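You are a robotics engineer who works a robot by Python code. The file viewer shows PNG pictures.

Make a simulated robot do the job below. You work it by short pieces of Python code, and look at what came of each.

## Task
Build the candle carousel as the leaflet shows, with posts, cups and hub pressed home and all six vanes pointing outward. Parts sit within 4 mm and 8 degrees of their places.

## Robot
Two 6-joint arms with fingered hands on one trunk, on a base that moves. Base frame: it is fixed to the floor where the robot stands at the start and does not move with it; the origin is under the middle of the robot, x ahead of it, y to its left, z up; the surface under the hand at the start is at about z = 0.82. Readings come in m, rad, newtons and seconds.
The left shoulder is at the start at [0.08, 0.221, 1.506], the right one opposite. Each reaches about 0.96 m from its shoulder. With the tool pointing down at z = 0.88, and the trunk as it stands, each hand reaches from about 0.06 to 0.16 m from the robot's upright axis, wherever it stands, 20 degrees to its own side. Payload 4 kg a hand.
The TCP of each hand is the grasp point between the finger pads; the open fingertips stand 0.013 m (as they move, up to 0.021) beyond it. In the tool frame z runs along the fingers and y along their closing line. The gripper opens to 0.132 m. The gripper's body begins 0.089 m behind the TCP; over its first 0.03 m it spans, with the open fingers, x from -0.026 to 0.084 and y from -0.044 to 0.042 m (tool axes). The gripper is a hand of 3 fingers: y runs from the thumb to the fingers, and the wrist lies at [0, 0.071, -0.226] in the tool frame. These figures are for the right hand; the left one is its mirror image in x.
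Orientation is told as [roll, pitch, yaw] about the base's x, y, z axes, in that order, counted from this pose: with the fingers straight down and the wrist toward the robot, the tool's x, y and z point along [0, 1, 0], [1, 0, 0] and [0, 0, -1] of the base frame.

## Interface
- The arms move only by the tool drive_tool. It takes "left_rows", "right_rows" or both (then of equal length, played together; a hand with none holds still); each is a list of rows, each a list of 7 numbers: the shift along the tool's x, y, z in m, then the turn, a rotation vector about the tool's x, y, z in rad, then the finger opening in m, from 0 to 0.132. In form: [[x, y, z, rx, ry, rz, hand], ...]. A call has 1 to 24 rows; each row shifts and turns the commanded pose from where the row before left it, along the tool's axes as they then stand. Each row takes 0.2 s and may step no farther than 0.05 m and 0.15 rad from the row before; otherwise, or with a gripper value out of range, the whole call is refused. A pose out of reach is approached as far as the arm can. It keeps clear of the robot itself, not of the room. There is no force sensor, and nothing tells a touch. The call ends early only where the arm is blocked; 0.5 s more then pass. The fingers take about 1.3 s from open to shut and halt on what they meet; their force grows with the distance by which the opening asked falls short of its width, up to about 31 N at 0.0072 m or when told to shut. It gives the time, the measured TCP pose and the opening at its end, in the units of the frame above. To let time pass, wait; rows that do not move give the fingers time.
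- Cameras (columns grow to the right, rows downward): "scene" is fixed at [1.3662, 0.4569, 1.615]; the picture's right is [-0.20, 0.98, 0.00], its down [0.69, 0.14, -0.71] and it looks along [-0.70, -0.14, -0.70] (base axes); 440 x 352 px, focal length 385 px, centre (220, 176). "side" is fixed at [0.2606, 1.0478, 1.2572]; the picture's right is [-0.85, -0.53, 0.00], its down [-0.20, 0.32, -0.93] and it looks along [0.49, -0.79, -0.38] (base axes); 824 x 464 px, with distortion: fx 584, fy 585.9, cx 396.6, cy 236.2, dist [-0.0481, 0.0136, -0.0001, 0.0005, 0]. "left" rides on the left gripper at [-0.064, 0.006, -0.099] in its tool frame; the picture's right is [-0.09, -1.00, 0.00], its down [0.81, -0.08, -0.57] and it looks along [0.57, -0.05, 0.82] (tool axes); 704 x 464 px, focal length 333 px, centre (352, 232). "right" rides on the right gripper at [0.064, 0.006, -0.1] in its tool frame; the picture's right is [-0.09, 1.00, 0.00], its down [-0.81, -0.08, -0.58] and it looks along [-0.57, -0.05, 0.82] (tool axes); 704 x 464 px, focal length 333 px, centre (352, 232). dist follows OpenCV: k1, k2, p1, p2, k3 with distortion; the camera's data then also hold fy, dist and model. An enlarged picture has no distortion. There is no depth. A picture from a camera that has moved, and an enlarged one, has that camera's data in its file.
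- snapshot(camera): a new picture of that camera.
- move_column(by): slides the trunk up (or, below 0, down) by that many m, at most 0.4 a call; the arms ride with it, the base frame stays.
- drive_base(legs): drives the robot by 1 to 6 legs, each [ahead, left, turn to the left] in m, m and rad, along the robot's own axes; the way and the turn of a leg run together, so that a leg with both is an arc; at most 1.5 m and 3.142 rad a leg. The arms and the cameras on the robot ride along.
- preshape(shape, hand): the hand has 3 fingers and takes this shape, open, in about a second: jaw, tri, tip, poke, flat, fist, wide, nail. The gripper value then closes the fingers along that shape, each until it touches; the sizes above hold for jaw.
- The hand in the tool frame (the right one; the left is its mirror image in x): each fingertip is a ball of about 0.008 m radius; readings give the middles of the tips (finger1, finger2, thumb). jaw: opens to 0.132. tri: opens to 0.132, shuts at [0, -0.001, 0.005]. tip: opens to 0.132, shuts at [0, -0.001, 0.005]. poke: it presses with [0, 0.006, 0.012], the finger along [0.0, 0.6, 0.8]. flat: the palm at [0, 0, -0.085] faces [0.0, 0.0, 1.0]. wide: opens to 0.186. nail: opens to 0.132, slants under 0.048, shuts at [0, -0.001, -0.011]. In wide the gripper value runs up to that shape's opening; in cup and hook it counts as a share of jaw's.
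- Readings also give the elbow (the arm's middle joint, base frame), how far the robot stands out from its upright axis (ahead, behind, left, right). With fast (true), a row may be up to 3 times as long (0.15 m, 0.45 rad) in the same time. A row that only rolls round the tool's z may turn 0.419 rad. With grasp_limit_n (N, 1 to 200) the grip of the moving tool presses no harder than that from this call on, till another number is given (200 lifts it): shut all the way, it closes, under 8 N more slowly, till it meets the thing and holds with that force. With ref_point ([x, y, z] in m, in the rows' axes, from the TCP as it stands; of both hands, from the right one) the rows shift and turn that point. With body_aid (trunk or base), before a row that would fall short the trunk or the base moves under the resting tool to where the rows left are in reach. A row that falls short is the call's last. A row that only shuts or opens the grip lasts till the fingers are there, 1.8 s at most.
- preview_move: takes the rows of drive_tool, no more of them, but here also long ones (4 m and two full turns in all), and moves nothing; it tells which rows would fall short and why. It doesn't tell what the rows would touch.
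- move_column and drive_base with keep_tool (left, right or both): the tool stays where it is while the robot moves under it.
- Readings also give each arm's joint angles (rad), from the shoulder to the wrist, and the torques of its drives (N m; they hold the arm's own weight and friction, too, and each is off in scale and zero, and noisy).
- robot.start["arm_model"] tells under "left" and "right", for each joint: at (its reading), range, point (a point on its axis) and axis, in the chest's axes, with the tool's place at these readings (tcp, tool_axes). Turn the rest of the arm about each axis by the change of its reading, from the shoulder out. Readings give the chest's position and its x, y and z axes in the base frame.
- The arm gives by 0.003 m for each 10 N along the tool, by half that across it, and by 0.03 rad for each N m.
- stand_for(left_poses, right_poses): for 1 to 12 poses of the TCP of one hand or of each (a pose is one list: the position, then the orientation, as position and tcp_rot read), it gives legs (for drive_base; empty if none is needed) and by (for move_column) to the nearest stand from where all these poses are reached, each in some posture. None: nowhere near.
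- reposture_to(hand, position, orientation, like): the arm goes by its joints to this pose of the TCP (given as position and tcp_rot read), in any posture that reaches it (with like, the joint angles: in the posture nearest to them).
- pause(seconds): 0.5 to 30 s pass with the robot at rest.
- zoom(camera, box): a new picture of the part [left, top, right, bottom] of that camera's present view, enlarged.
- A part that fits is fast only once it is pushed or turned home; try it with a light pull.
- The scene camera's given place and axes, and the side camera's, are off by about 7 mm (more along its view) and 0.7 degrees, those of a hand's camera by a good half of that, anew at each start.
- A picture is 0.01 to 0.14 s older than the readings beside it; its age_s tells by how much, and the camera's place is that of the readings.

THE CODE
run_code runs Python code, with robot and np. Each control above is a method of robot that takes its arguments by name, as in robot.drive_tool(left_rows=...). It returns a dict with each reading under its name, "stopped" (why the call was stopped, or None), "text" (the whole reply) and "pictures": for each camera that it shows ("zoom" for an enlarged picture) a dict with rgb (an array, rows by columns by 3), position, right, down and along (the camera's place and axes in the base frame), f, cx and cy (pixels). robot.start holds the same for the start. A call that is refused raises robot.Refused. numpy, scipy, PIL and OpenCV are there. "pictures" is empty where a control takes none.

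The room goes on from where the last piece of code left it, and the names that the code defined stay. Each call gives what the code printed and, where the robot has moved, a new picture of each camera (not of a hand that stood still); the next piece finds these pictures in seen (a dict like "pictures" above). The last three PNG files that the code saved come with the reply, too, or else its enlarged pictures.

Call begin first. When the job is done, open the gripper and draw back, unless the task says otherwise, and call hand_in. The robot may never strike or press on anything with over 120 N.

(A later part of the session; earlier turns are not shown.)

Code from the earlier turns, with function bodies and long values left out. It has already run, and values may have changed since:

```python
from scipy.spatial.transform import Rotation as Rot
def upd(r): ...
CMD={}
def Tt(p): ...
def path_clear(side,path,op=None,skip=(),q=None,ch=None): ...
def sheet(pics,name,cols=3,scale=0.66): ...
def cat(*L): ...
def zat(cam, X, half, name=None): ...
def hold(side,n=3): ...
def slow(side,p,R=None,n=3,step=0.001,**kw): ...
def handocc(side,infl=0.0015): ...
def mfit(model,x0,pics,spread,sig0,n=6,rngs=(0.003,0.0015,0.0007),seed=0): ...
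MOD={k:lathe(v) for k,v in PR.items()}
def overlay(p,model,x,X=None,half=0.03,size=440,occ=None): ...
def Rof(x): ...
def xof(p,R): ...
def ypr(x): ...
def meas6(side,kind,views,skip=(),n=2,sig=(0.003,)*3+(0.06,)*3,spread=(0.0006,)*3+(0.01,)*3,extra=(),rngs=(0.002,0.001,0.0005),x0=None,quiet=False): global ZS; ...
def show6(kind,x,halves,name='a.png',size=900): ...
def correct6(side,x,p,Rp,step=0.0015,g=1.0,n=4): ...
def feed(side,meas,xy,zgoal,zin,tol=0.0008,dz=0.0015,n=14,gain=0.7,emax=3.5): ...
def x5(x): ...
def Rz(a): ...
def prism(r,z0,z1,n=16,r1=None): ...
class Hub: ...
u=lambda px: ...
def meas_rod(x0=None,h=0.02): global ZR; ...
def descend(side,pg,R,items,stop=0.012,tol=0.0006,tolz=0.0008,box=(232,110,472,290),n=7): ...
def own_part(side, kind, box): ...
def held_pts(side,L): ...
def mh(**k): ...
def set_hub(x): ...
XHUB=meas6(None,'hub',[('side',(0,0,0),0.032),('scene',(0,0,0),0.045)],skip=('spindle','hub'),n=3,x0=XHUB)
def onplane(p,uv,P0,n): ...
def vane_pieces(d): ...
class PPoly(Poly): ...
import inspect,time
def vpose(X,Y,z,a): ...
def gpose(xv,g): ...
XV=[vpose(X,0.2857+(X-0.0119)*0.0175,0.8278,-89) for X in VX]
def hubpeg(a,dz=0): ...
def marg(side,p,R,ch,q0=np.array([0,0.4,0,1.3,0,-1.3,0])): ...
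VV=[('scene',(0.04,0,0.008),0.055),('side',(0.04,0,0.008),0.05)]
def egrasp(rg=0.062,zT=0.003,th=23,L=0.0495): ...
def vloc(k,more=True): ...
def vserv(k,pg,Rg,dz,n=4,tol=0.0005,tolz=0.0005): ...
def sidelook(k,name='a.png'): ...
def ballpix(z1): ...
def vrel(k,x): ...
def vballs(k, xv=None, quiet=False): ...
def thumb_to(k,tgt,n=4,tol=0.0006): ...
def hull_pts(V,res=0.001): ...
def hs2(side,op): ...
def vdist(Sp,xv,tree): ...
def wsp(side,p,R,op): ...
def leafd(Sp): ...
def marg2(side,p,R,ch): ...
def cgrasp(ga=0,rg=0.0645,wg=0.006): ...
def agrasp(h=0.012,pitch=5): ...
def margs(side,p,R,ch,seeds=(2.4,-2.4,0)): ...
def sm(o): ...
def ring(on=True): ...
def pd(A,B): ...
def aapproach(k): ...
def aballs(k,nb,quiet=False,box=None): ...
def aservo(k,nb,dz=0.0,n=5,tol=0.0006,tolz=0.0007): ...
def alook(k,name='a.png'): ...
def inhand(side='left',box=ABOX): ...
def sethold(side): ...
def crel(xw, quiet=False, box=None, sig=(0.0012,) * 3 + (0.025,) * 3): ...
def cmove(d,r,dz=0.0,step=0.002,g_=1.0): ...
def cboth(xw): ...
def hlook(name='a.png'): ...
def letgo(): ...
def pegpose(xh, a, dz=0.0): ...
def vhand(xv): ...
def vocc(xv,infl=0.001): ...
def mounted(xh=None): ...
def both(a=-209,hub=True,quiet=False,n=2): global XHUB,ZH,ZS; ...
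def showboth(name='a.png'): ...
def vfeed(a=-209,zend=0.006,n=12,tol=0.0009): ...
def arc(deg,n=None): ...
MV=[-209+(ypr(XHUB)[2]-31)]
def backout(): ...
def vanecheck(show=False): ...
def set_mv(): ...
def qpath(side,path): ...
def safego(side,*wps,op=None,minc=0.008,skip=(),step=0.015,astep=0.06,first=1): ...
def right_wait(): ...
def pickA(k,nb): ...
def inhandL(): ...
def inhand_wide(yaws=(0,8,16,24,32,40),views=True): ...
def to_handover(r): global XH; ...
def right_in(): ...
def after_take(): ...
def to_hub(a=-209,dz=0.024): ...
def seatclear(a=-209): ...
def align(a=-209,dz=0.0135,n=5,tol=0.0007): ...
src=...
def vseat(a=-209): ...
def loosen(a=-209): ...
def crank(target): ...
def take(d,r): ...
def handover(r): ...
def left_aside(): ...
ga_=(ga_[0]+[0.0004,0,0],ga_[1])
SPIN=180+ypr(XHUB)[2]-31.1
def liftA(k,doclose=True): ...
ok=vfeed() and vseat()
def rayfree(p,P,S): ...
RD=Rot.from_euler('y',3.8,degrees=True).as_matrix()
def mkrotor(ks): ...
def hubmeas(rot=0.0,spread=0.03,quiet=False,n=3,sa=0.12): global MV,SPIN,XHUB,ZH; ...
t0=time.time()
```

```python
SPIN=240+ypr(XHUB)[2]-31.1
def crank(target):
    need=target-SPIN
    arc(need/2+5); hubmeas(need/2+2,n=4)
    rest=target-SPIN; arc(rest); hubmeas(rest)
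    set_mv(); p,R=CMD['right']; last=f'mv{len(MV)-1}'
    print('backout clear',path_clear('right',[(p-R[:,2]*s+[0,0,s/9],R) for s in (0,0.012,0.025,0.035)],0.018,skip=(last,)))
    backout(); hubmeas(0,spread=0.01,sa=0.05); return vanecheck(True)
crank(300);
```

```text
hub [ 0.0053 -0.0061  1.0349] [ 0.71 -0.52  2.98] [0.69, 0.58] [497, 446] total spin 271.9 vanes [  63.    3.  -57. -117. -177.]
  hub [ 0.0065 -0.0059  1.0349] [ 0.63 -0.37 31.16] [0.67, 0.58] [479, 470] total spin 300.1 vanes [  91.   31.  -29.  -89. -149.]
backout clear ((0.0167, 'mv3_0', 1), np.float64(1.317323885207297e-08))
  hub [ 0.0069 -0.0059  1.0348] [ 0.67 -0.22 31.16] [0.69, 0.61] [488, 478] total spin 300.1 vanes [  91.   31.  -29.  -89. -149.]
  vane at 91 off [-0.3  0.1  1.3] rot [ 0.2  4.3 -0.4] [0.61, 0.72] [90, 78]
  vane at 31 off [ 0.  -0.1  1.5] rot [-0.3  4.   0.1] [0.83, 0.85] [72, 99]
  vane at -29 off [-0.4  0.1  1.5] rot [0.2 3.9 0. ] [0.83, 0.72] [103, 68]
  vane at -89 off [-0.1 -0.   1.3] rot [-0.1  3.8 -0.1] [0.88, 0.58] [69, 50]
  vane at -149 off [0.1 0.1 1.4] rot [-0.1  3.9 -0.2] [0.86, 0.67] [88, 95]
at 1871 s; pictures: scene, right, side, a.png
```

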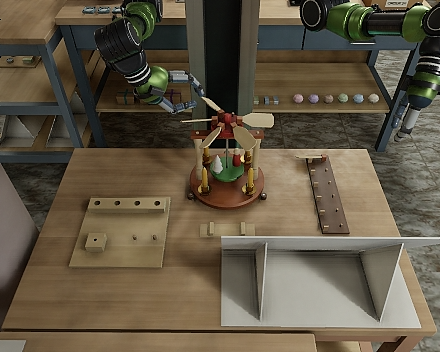

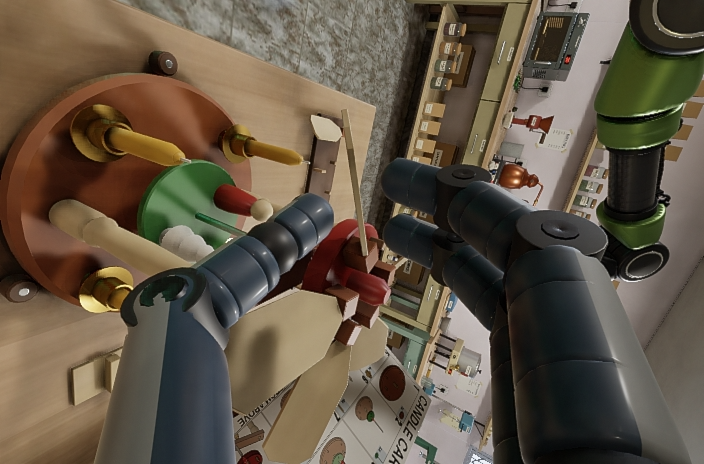

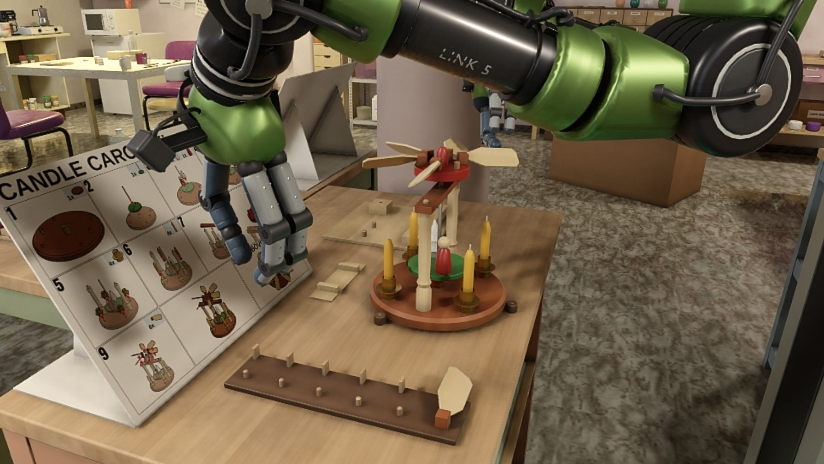

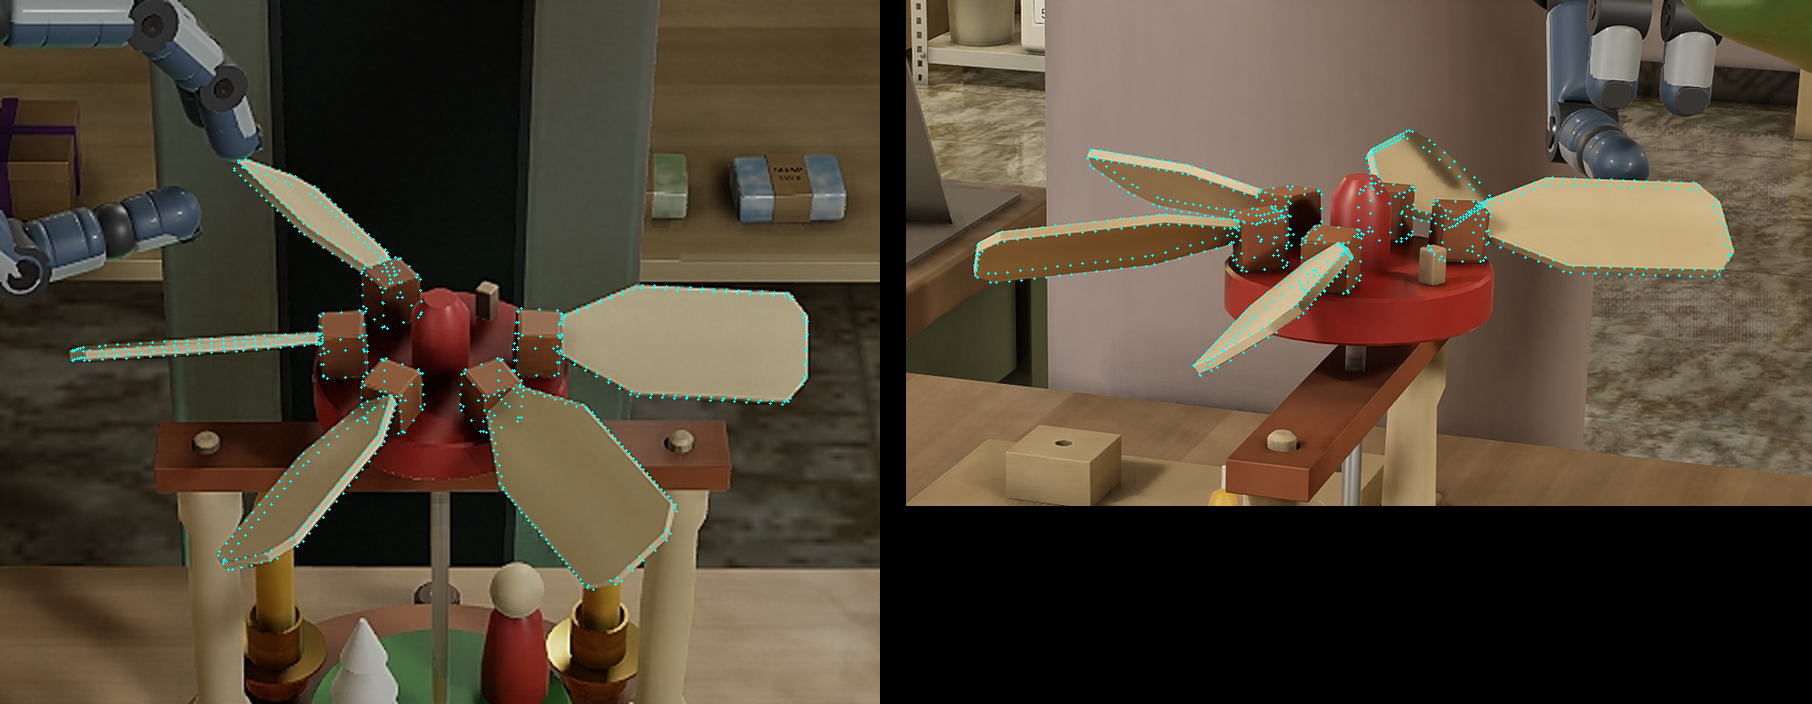

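```python
XV[0]=vpose(*Tt(meas6(None,'vane',VV,skip=('v','mv'),x0=XV[0],n=3)[:3]),-89.03)
right_wait()
pg,Rg=gpose(XV[0],ga_)
safego('left',(pg+[0,0,0.075],Rg),(pg+[0,0,0.022],Rg),op=0.021,minc=0.003,step=0.02,astep=0.08); hold('left',2)
e=aballs(0,[]); assert np.linalg.norm(e[:2])<0.005
slow('left',CMD['left'][0]-Rof(XV[0])@(e-[0,0,0.002]),step=0.002)
ok=aservo(0,[],-0.0004,n=7,tolz=0.0005); print(ok)
if ok:
    r=liftA(0); alook(0)
```

```text
vane [-0.0883  0.2844  0.8277] rot [  0.3   -0.44 -89.1 ] [0.84, 0.86] [107, 103]
right clear 0.026 mv4_3
left clear 0.005 v0
  off [ 2.2  2.1 20.4] rot [-0.   0.1 -0.1] vis-read [ 0.7  0.5 -0.5] [0.78] [77] err [ 1.7 -2.2 -1.2]
  off [-3.1  0.   1.2] rot [-0.   0.1 -0.1] vis-read [-0.5  0.5 -1. ] [0.83] [78] err [ 2.4  0.7 -1.3]
  off [ 0.9 -0.1 -0.5] rot [-0.1  0.1 -0.1] vis-read [ 0.1 -0.3 -1.1] [0.83] [77] err [ 1.8  0.7 -1.3]
  off [ 0.8 -0.4 -0.6] rot [-0.1  0.1 -0.1] vis-read [ 0.  -0.3 -1.1] [0.84] [76] err [ 1.7  0.  -1.5]
  off [ 0.1 -0.6 -0.3] rot [-0.1  0.1 -0.1] vis-read [ 0.2  0.6 -0.4] [0.82] [77] err [ 1.1 -0.8 -2. ]
True
closed 0.0099 [[-0.0116, 0.0121, 0.0051], [0.012, 0.0126, 0.0055], [-0.0006, -0.014, 0.0038]]
   tool in vane: rot [-3.8  1.1 -3.6] balls [[-12.7, -10.5, 10.7], [10.8, -12.4, 12.0], [-0.3, 15.0, 11.0]] [0.93] [56] 50.6 0.0099
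   tool in vane: rot [-4.4 -0.6 -5.9] balls [[-13.1, -10.0, 10.5], [10.3, -12.7, 12.5], [0.3, 15.0, 10.9]] [0.89] [63] 57.0 0.0096
   tool in vane: rot [-4.4  0.  -6.4] balls [[-13.6, -9.8, 10.9], [9.8, -12.8, 12.6], [0.1, 15.0, 11.1]] [0.89] [62] 54.3 0.0096
   tool in vane: rot [-2.9 -1.3 -9.9] balls [[-15.1, -7.2, 11.5], [8.6, -13.1, 12.3], [0.7, 15.3, 11.3]] [0.91] [65] 57.8 0.0106
drift [ 1.5 -1.4 -3.5]
at 1896 s; pictures: scene, right, left, side, a.png
```

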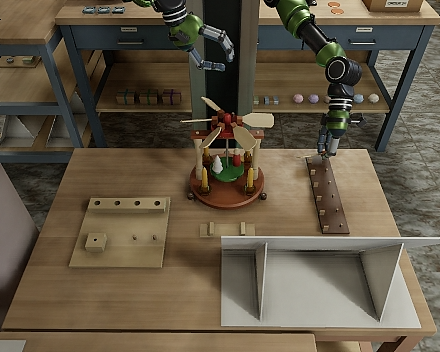

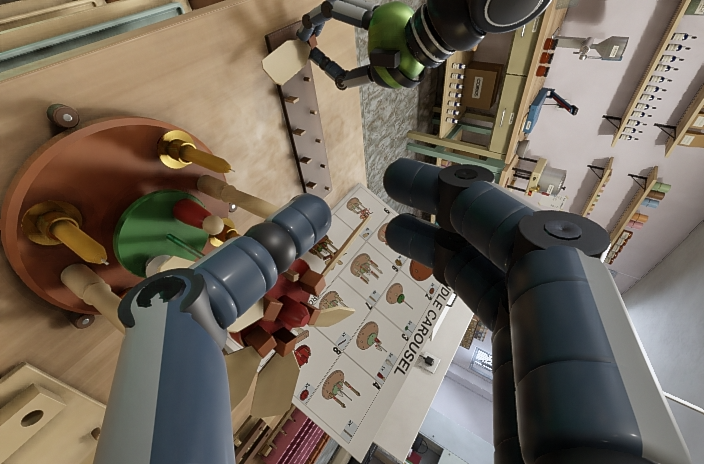

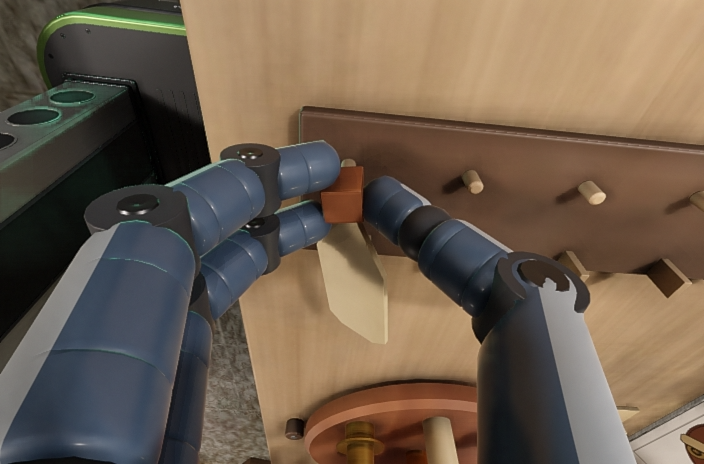

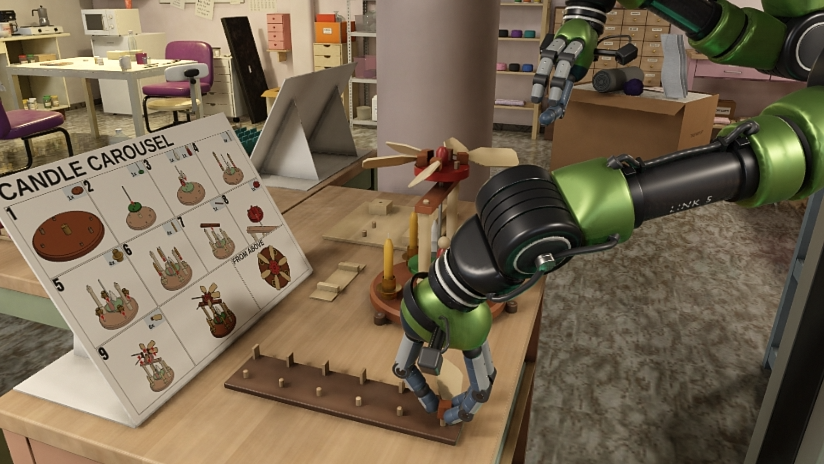

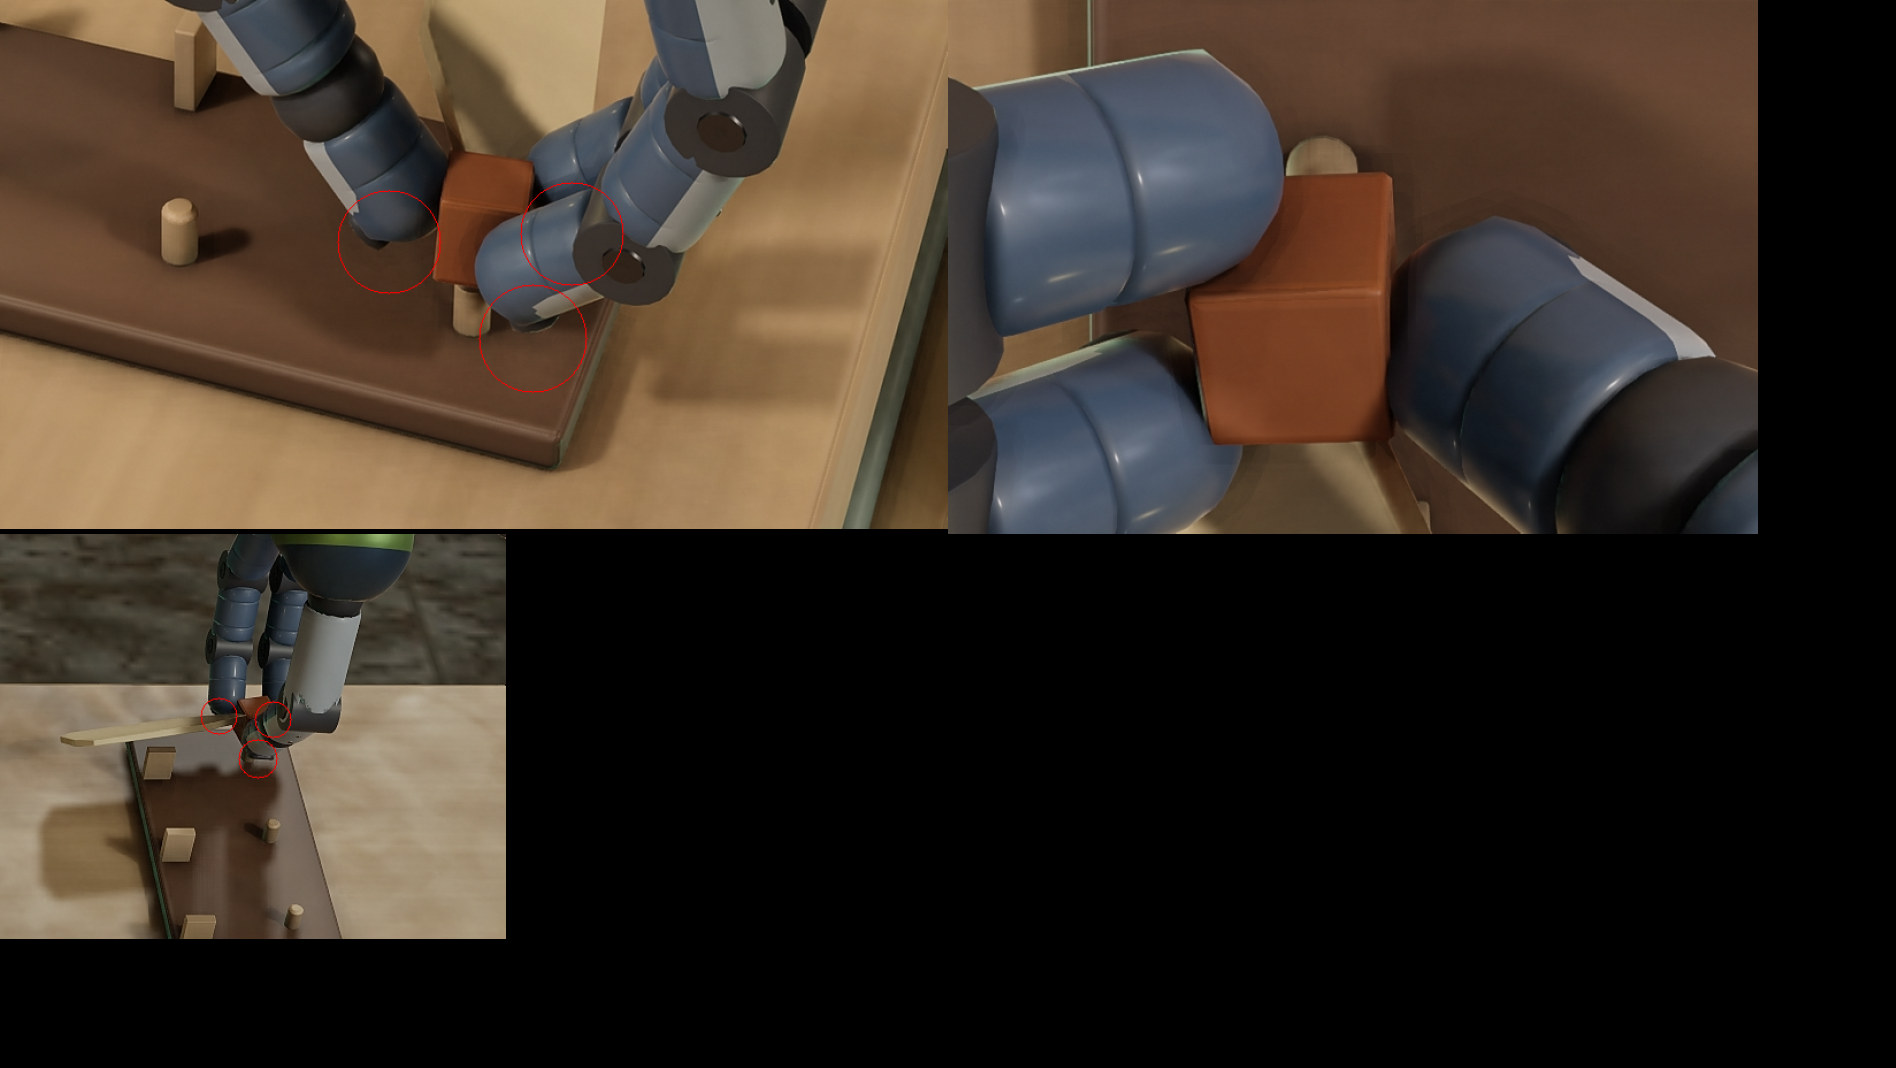

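```python
for i in range(4):
    upd(robot.pause(seconds=3)); r2=inhand_wide((-r[2]-1,-r[2]+5,-r[2]+11)); dd=np.abs(r2-r).max(); r=r2
    if dd<0.8: break
assert dd<0.8
handover(r)
```

```text
tool in vane: rot [ -4.8   1.1 -12.8] balls [[-15.2, -5.8, 10.1], [7.9, -12.9, 12.6], [1.6, 14.3, 10.7]] [0.88] [60] 52.2 0.0094
   tool in vane: rot [ -5.8  -0.4 -13.9] balls [[-15.3, -5.7, 9.9], [7.4, -13.3, 12.4], [1.9, 14.1, 10.4]] [0.89] [66] 58.3 0.0087
   tool in vane: rot [ -5.8  -0.4 -14. ] balls [[-15.4, -5.7, 10.0], [7.3, -13.3, 12.4], [1.8, 14.1, 10.6]] [0.88] [66] 57.8 0.0087
left clear 0.063 table
   tool in vane: rot [ -3.6  -2.  -19.1] balls [[-16.2, -3.8, 9.7], [5.7, -13.4, 12.6], [2.6, 14.4, 11.5]] [0.88] [72] 68.5 0.0086
   vane [-0.0119  0.3504  0.9781] rot [   1.93    3.34 -128.04] [0.86, 0.68] [43, 57]
   hand cam vs fixed [ 1.1 -1.1 -0.5] [ 0.  -0.3 -0.2]
right clear 0.025 other arm
  cam [ -2.8  -0.3 -32.2] [0.  0.2 0.3] world [ -1.1  -0.5 -32.5] [-0.1  0.1  0.1] 0.0203
  cam [ -1.6   1.3 -17. ] [0.1 0.  0.2] world [ -0.7   2.7 -18.3] [-0.1  0.1  0.1] 0.0203
  cam [ 1.8 -0.1 -0.6] [ 0.6 -1.1 -0.5] world [ 1.1  0.1 -1.7] [ 0.1  0.2 -0.3] 0.0203
closed 0.0017 [[0.0115, 0.0069, 0.0051], [-0.0119, 0.0069, 0.0052], [0.0001, -0.009, 0.0029]]
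  cam [ 0.9 -0.3 -1.4] [ 0.7 -0.7 -0.3] world [ 1.   0.2 -1.8] [ 0.1  0.2 -0.3] 0.0017
at 1924 s; pictures: scene, right, left, side, a.png
```

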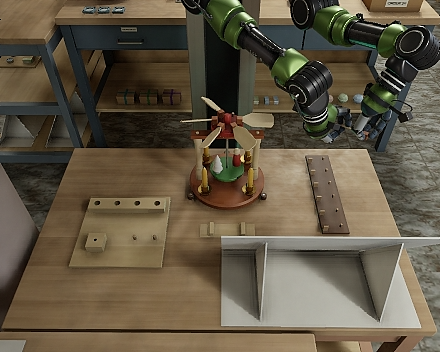

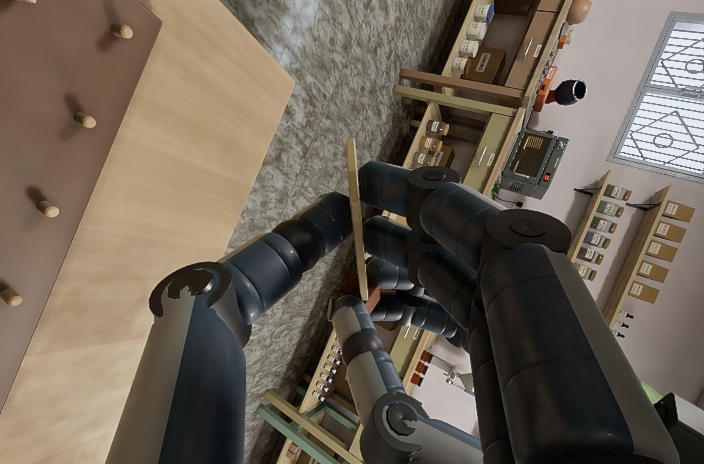

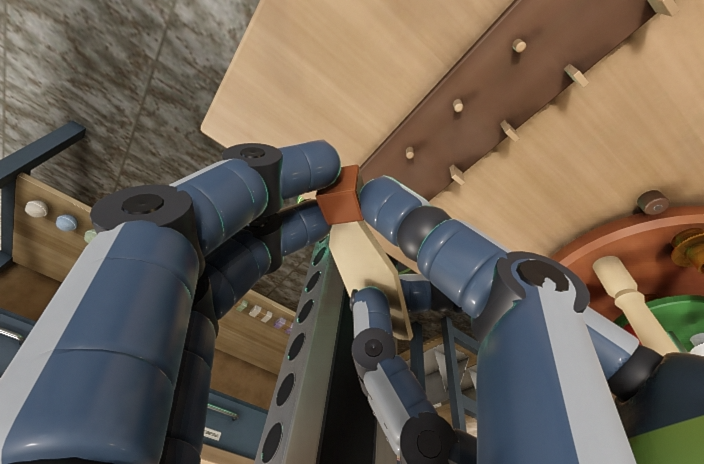

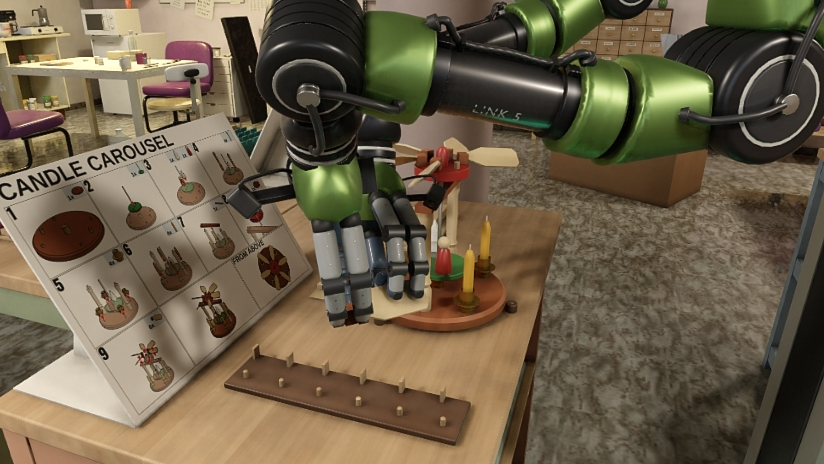

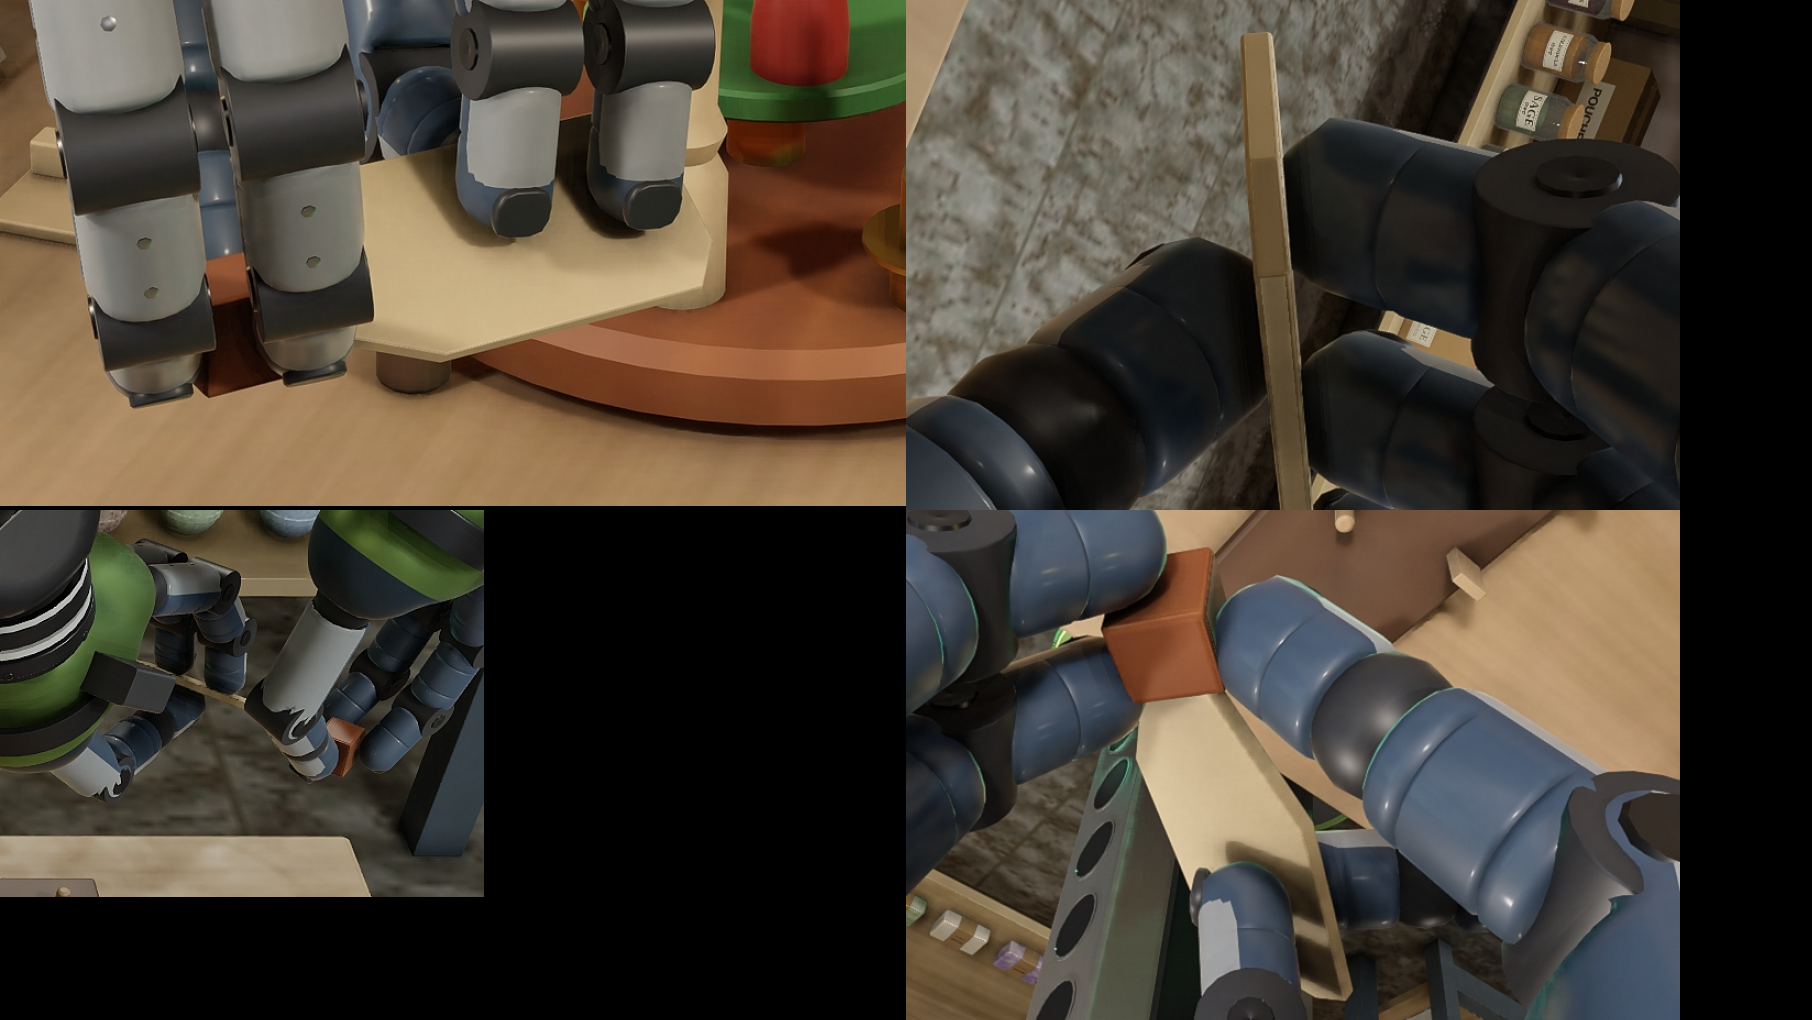

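```python
src2=src.replace("np.concatenate([base,vocc(x0)]+mo)","np.concatenate([base,vocc(x0)])").replace("mfit(MOD['hub'],XHUB,ZH","mfit(mkrotor([round((a_-ypr(XHUB)[2])/60) for a_ in MV]),XHUB,ZH"); exec(src2)
after_take(); left_aside(); hubmeas(0,spread=0.02,sa=0.06); to_hub(); both(n=3); seatclear(); ok=align(); both(sr=0.025); print(ok); showboth()
```

```text
vane [-0.0104  0.3494  0.9774] rot [   3.23   -1.09 -128.71] hand [-57.7 -10.7  25. ] err [-0.4  1.1  0.8] 0.0019 [0.56, 0.85, 0.62] [43, 84, 53]
  moved [-0.1  1.8 -0.6] [ 3.7 -0.6 -0.6]
left clear 0.052 other arm
  hub [ 0.0068 -0.0058  1.0348] [ 0.73 -0.25 31.17] [0.71, 0.57] [492, 371] total spin 300.1 vanes [  91.   31.  -29.  -89. -149.]
right clear 0.008 hubp2
  hub [ 0.0069 -0.0058  1.0348] [ 0.7  -0.28 31.2 ] [0.71, 0.59] | vane off [ 2.  -1.6 23.8] [-0.  -0.2  0.2] [0.61, 0.72] [69, 82] hand [-57.2 -10.7  24.4] err [-0.6  2.3  0. ]
room to neighbours [np.float64(0.0236), np.float64(0.0212)]
  hub [ 0.0069 -0.0058  1.0348] [ 0.7  -0.28 31.2 ] - | vane off [ 0.2 -0.7 15.1] [-0.7 -0.8  0.3] [0.81, 0.58] [67, 77] hand [-56.5 -11.3  24.1] err [0.5 3.  1. ]
  hub [ 0.0069 -0.0058  1.0348] [ 0.7  -0.28 31.2 ] - | vane off [-0.1 -0.5 14.4] [-1.  -0.9  0.2] [0.71, 0.48] [77, 88] hand [-56.6 -11.4  25.3] err [0.1 2.3 2. ]
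  hub [ 0.0069 -0.0058  1.0348] [ 0.69 -0.34 31.17] [0.72, 0.58] | vane off [-0.8 -0.7 14.9] [-0.7 -0.7  0.4] [0.84, 0.42] [75, 89] hand [-57.3 -10.9  25.5] err [0.1 2.3 2. ]
True
at 1944 s; pictures: scene, right, left, side, a.png
```

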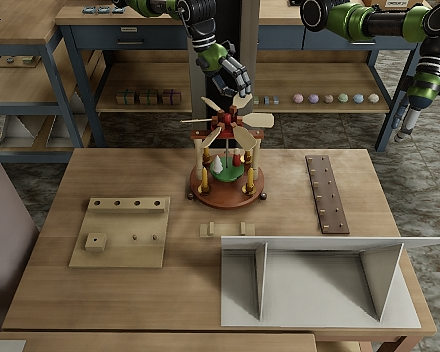

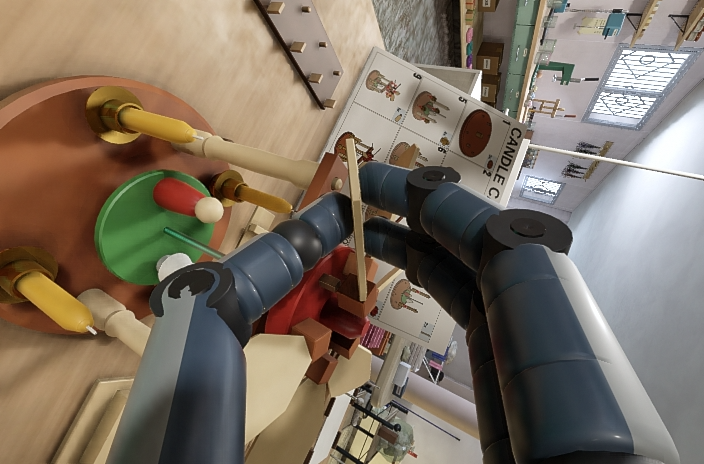

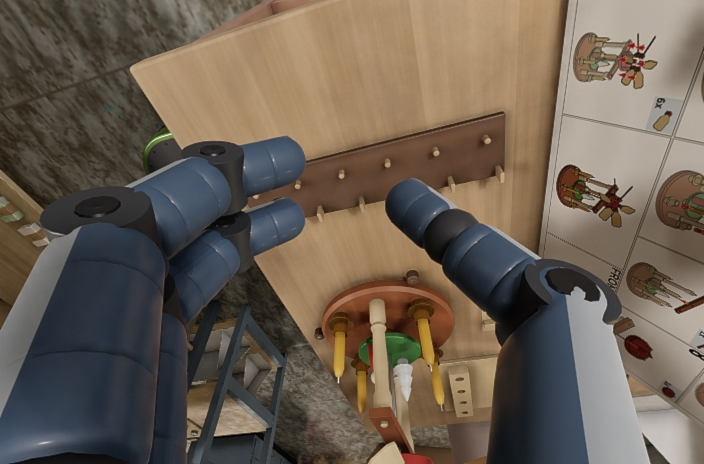

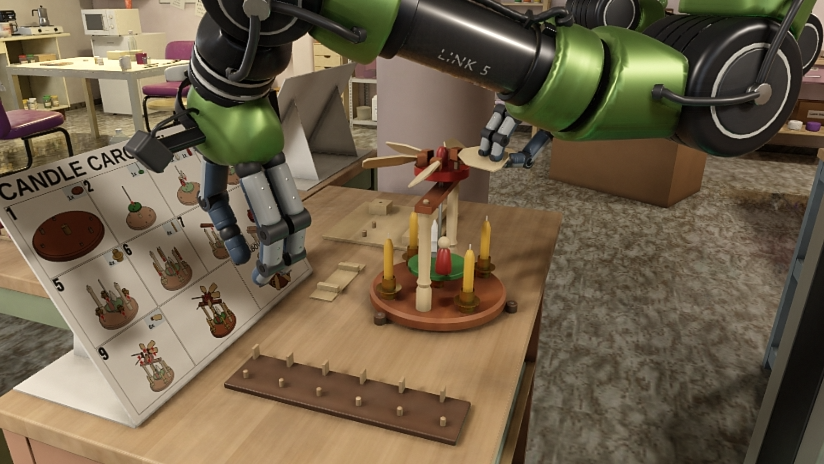

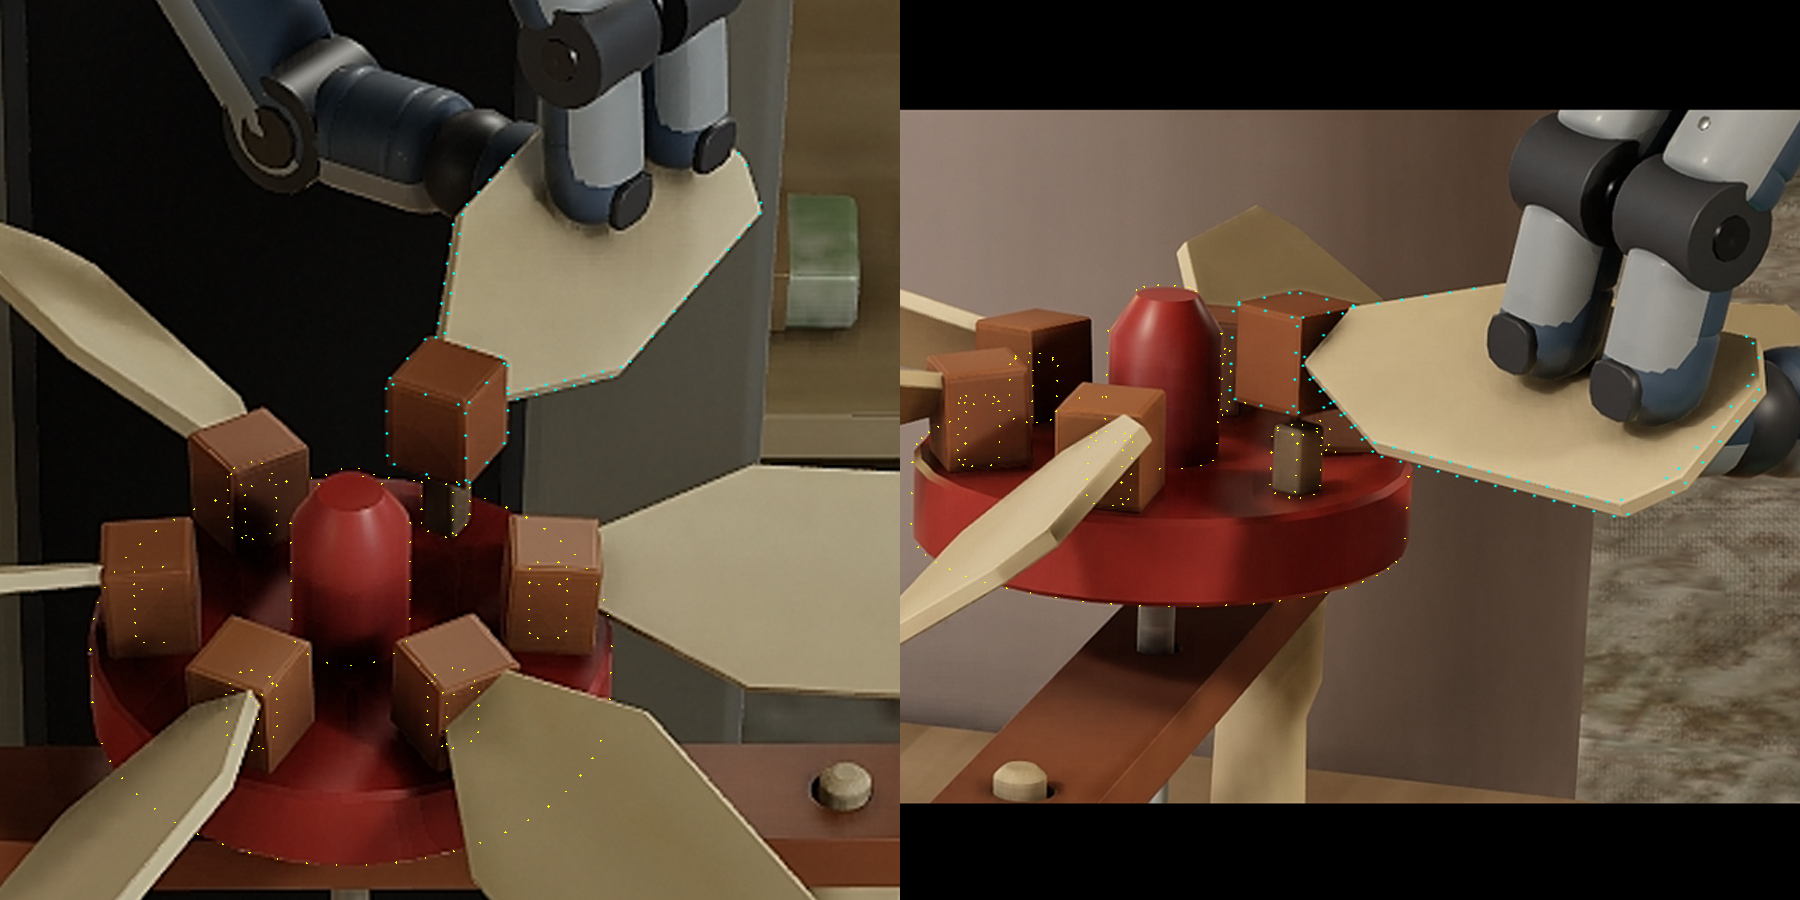

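```python
ok=vfeed(n=14) and vseat(); print(ok)
if ok: loosen()
else: showboth()
```

```text
hub [ 0.0069 -0.0058  1.0348] [ 0.69 -0.34 31.17] - | vane off [ 0.7 -0.5 13.3] [-0.8 -0.9  0.3] [0.84, 0.63] [69, 79] hand [-56.4 -12.   25.7] err [0.  2.9 1.5]
  hub [ 0.0069 -0.0058  1.0348] [ 0.69 -0.34 31.17] - | vane off [-0.1  0.6 12.6] [-0.9 -0.9  0.2] [0.82, 0.54] [76, 87] hand [-56.  -10.7  24.8] err [0.7 1.8 0.8]
  hub [ 0.0069 -0.0058  1.0348] [ 0.69 -0.34 31.17] - | vane off [-0.3  0.7 11.1] [-0.  -0.5 -0.6] [0.65, 0.71] [69, 85] hand [-58.5 -11.9  22.6] err [-0.4  4.7  0.4]
  hub [ 0.0068 -0.0059  1.0348] [ 0.57 -0.38 31.21] [0.69, 0.58] | vane off [-0.3  0.8 11.1] [-0.2  0.9 -0.1] [0.57, 0.7] [75, 86] hand [-57.9  -9.   23.3] err [-0.6  1.7 -0.3]
  hub [ 0.0067 -0.0058  1.0348] [ 0.55 -0.42 31.35] [0.66, 0.58] | vane off [0.4 0.3 7.2] [ 0.3 -0.6 -0.2] [0.6, 0.65] [68, 85] hand [-58.7 -10.9  24.7] err [-2.3  2.2 -0.4]
  hub [ 0.0074 -0.0059  1.0348] [ 0.6  -0.2  31.36] [0.7, 0.54] | vane off [0.1 0.3 6. ] [ 0.4 -0.5 -0.6] [0.57, 0.62] [68, 84] hand [-58.5 -11.2  25.3] err [-1.6  1.8  0.6]
  hub [ 0.0066 -0.0059  1.0348] [ 0.57 -0.41 31.48] [0.68, 0.58] | vane off [0.2 0.2 4.3] [ 0.3 -0.6 -1.4] [0.59, 0.52] [74, 86] hand [-58.2 -11.   22.8] err [-1.3  3.3 -1. ]
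  hub [ 0.0068 -0.0059  1.0348] [ 0.58 -0.38 31.49] [0.69, 0.53] | vane off [-0.5 -0.1  3.7] [ 0.2 -0.7 -1.3] [0.85, 0.47] [68, 75] hand [-57.7 -12.2  23.7] err [-0.1  3.   1.5]
  hub [ 0.0073 -0.0056  1.0348] [ 0.63 -0.13 31.62] [0.67, 0.64] | vane off [ 0.7 -0.2  1.2] [ 0.2 -0.3 -0.7] [0.58, 0.58] [67, 85] hand [-56.9 -10.9  23.7] err [-0.1  2.8 -0.2]
  hub [ 0.0073 -0.005   1.0348] [ 0.34 -0.12 31.54] [0.67, 0.59] | vane off [ 0.6 -0.2  1. ] [-0.2 -0.3 -0.5] [0.58, 0.58] [67, 85] hand [-57.  -11.5  23.3] err [-0.2  4.1  0.6]
True
  hub [ 0.0076 -0.0047  1.0348] [ 0.34  0.12 31.58] [0.71, 0.63] [541, 474] total spin 300.1 vanes [  92.   32.  -28.  -88. -148. -208.]
  vane at 92 off [-0.3 -0.   1.3] rot [ 0.1  4.4 -0.4] [0.6, 0.65] [89, 96]
  vane at 32 off [ 0.  -0.1  1.4] rot [-0.3  4.   0. ] [0.89, 0.8] [71, 101]
  vane at -28 off [-0.3  0.1  1.4] rot [0.1 3.8 0. ] [0.88, 0.68] [104, 71]
  vane at -88 off [-0.1 -0.   1.2] rot [-0.1  3.9 -0.1] [0.9, 0.54] [71, 48]
  vane at -148 off [0.1 0.2 1.4] rot [ 0.1  3.9 -0.2] [0.85, 0.75] [92, 28]
  vane at -208 off [ 0.3 -0.2  1.4] rot [-0.1  3.1 -1.8] [0.54, 0.73] [68, 79]
at 1956 s; pictures: scene, right, side, a.png
```

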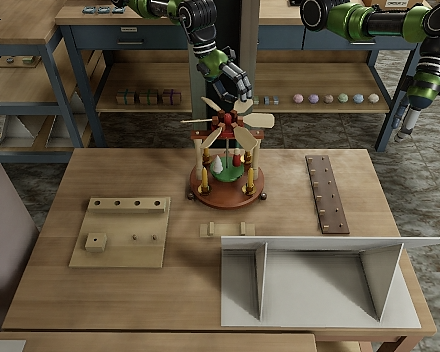

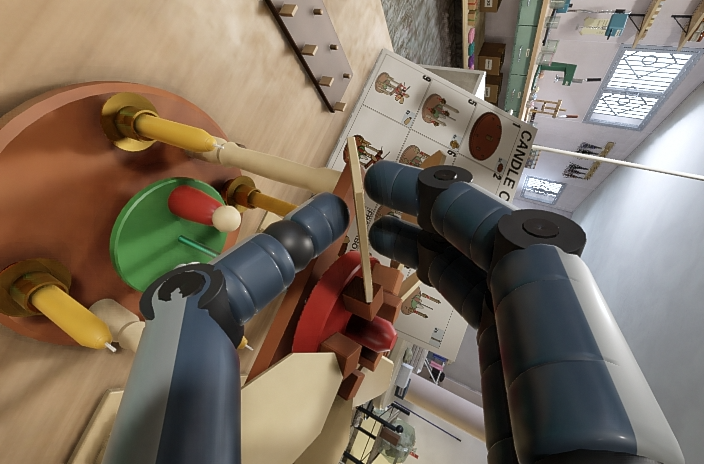

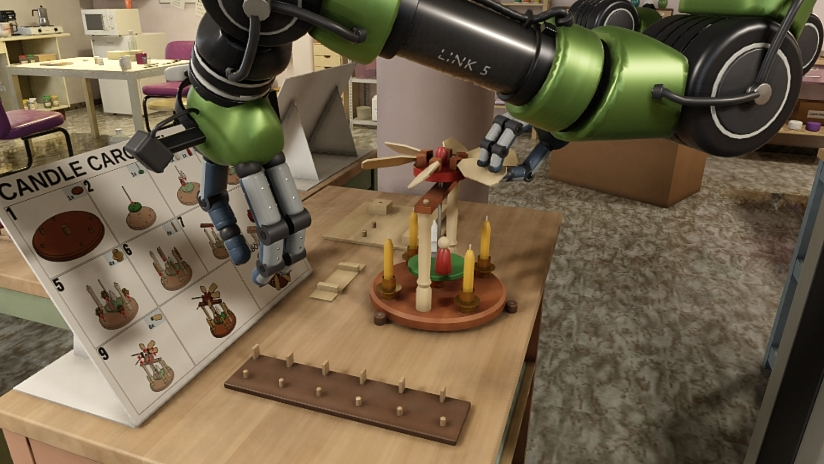

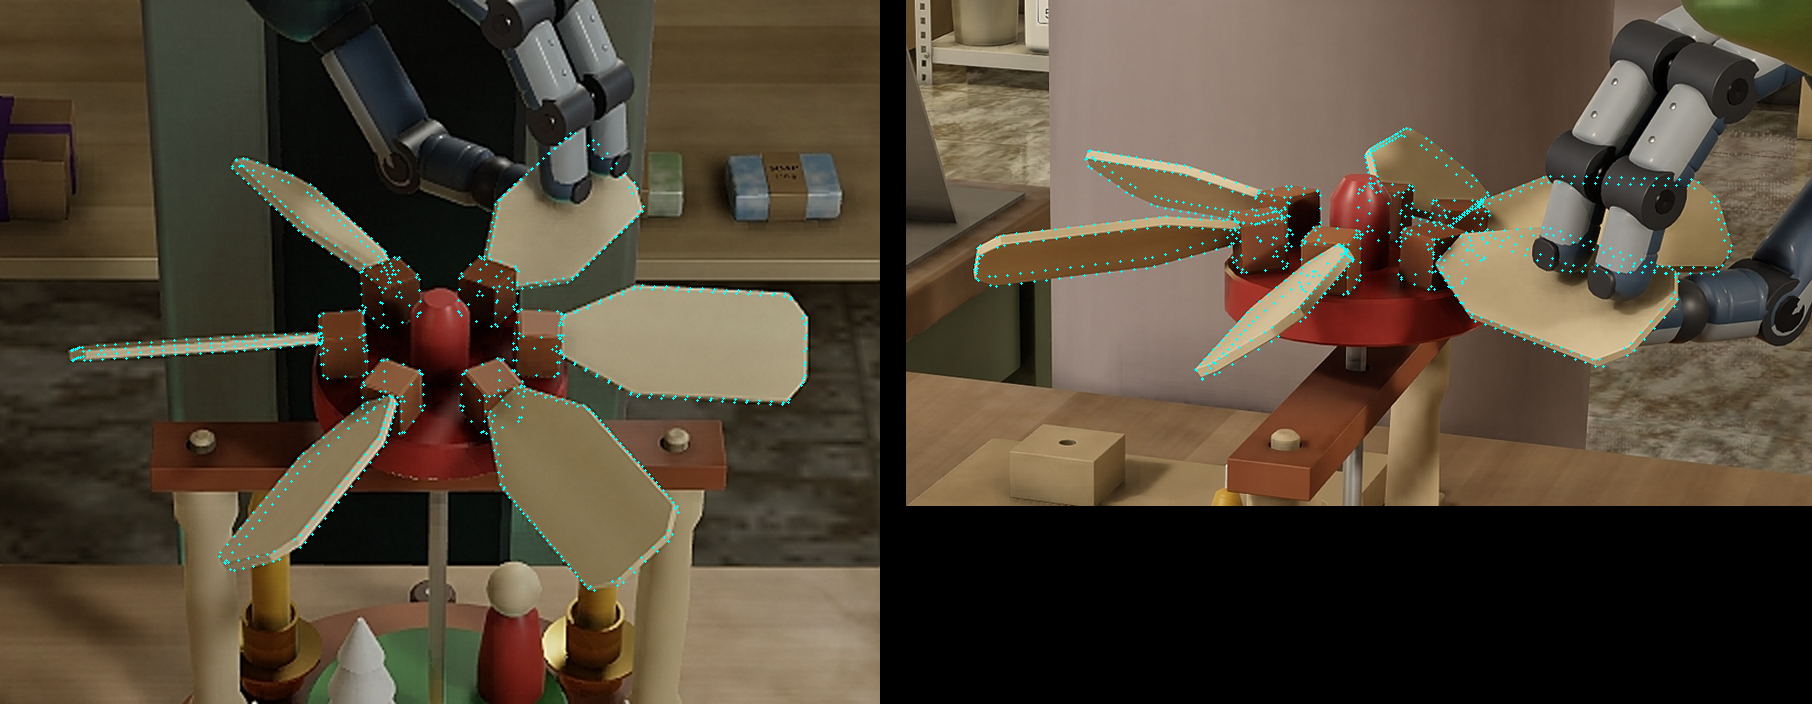

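```python
SPIN=300+ypr(XHUB)[2]-31.1
slow('right',CMD['right'][0]-[0,0,0.001],n=3)
crank(360.2);
```

```text
hub [ 0.0061 -0.006   1.0348] [ 0.6  -0.36  3.67] [0.64, 0.61] [573, 450] total spin 332.6 vanes [ 124.   64.    4.  -56. -116. -176.]
  hub [ 0.0073 -0.0059  1.0347] [ 0.62 -0.16 30.38] [0.66, 0.5] [563, 491] total spin 359.3 vanes [ 150.   90.   30.  -30.  -90. -150.]
backout clear ((0.0131, 'mv4_0', 1), np.float64(1.0000176501033414e-08))
  hub [ 0.0073 -0.0058  1.0347] [ 0.63 -0.08 30.38] [0.66, 0.54] [567, 501] total spin 359.3 vanes [ 150.   90.   30.  -30.  -90. -150.]
  vane at 150 off [ 0.1 -0.1  1.5] rot [ 0.2  4.2 -0.2] [0.62, 0.64] [84, 88]
  vane at 90 off [-0.3  0.3  1.4] rot [ 0.2  4.2 -0.4] [0.58, 0.75] [92, 79]
  vane at 30 off [ 0.  -0.2  1.6] rot [-0.3  4.1 -0. ] [0.89, 0.81] [83, 100]
  vane at -30 off [-0.3  0.2  1.5] rot [0.1 3.9 0.1] [0.82, 0.79] [103, 70]
  vane at -90 off [-0.   0.   1.3] rot [-0.1  4.   0. ] [0.93, 0.56] [72, 45]
  vane at -150 off [ 0.  -0.   1.5] rot [-0.6  4.  -0.2] [0.85, 0.75] [89, 51]
at 1968 s; pictures: scene, right, side, a.png
```

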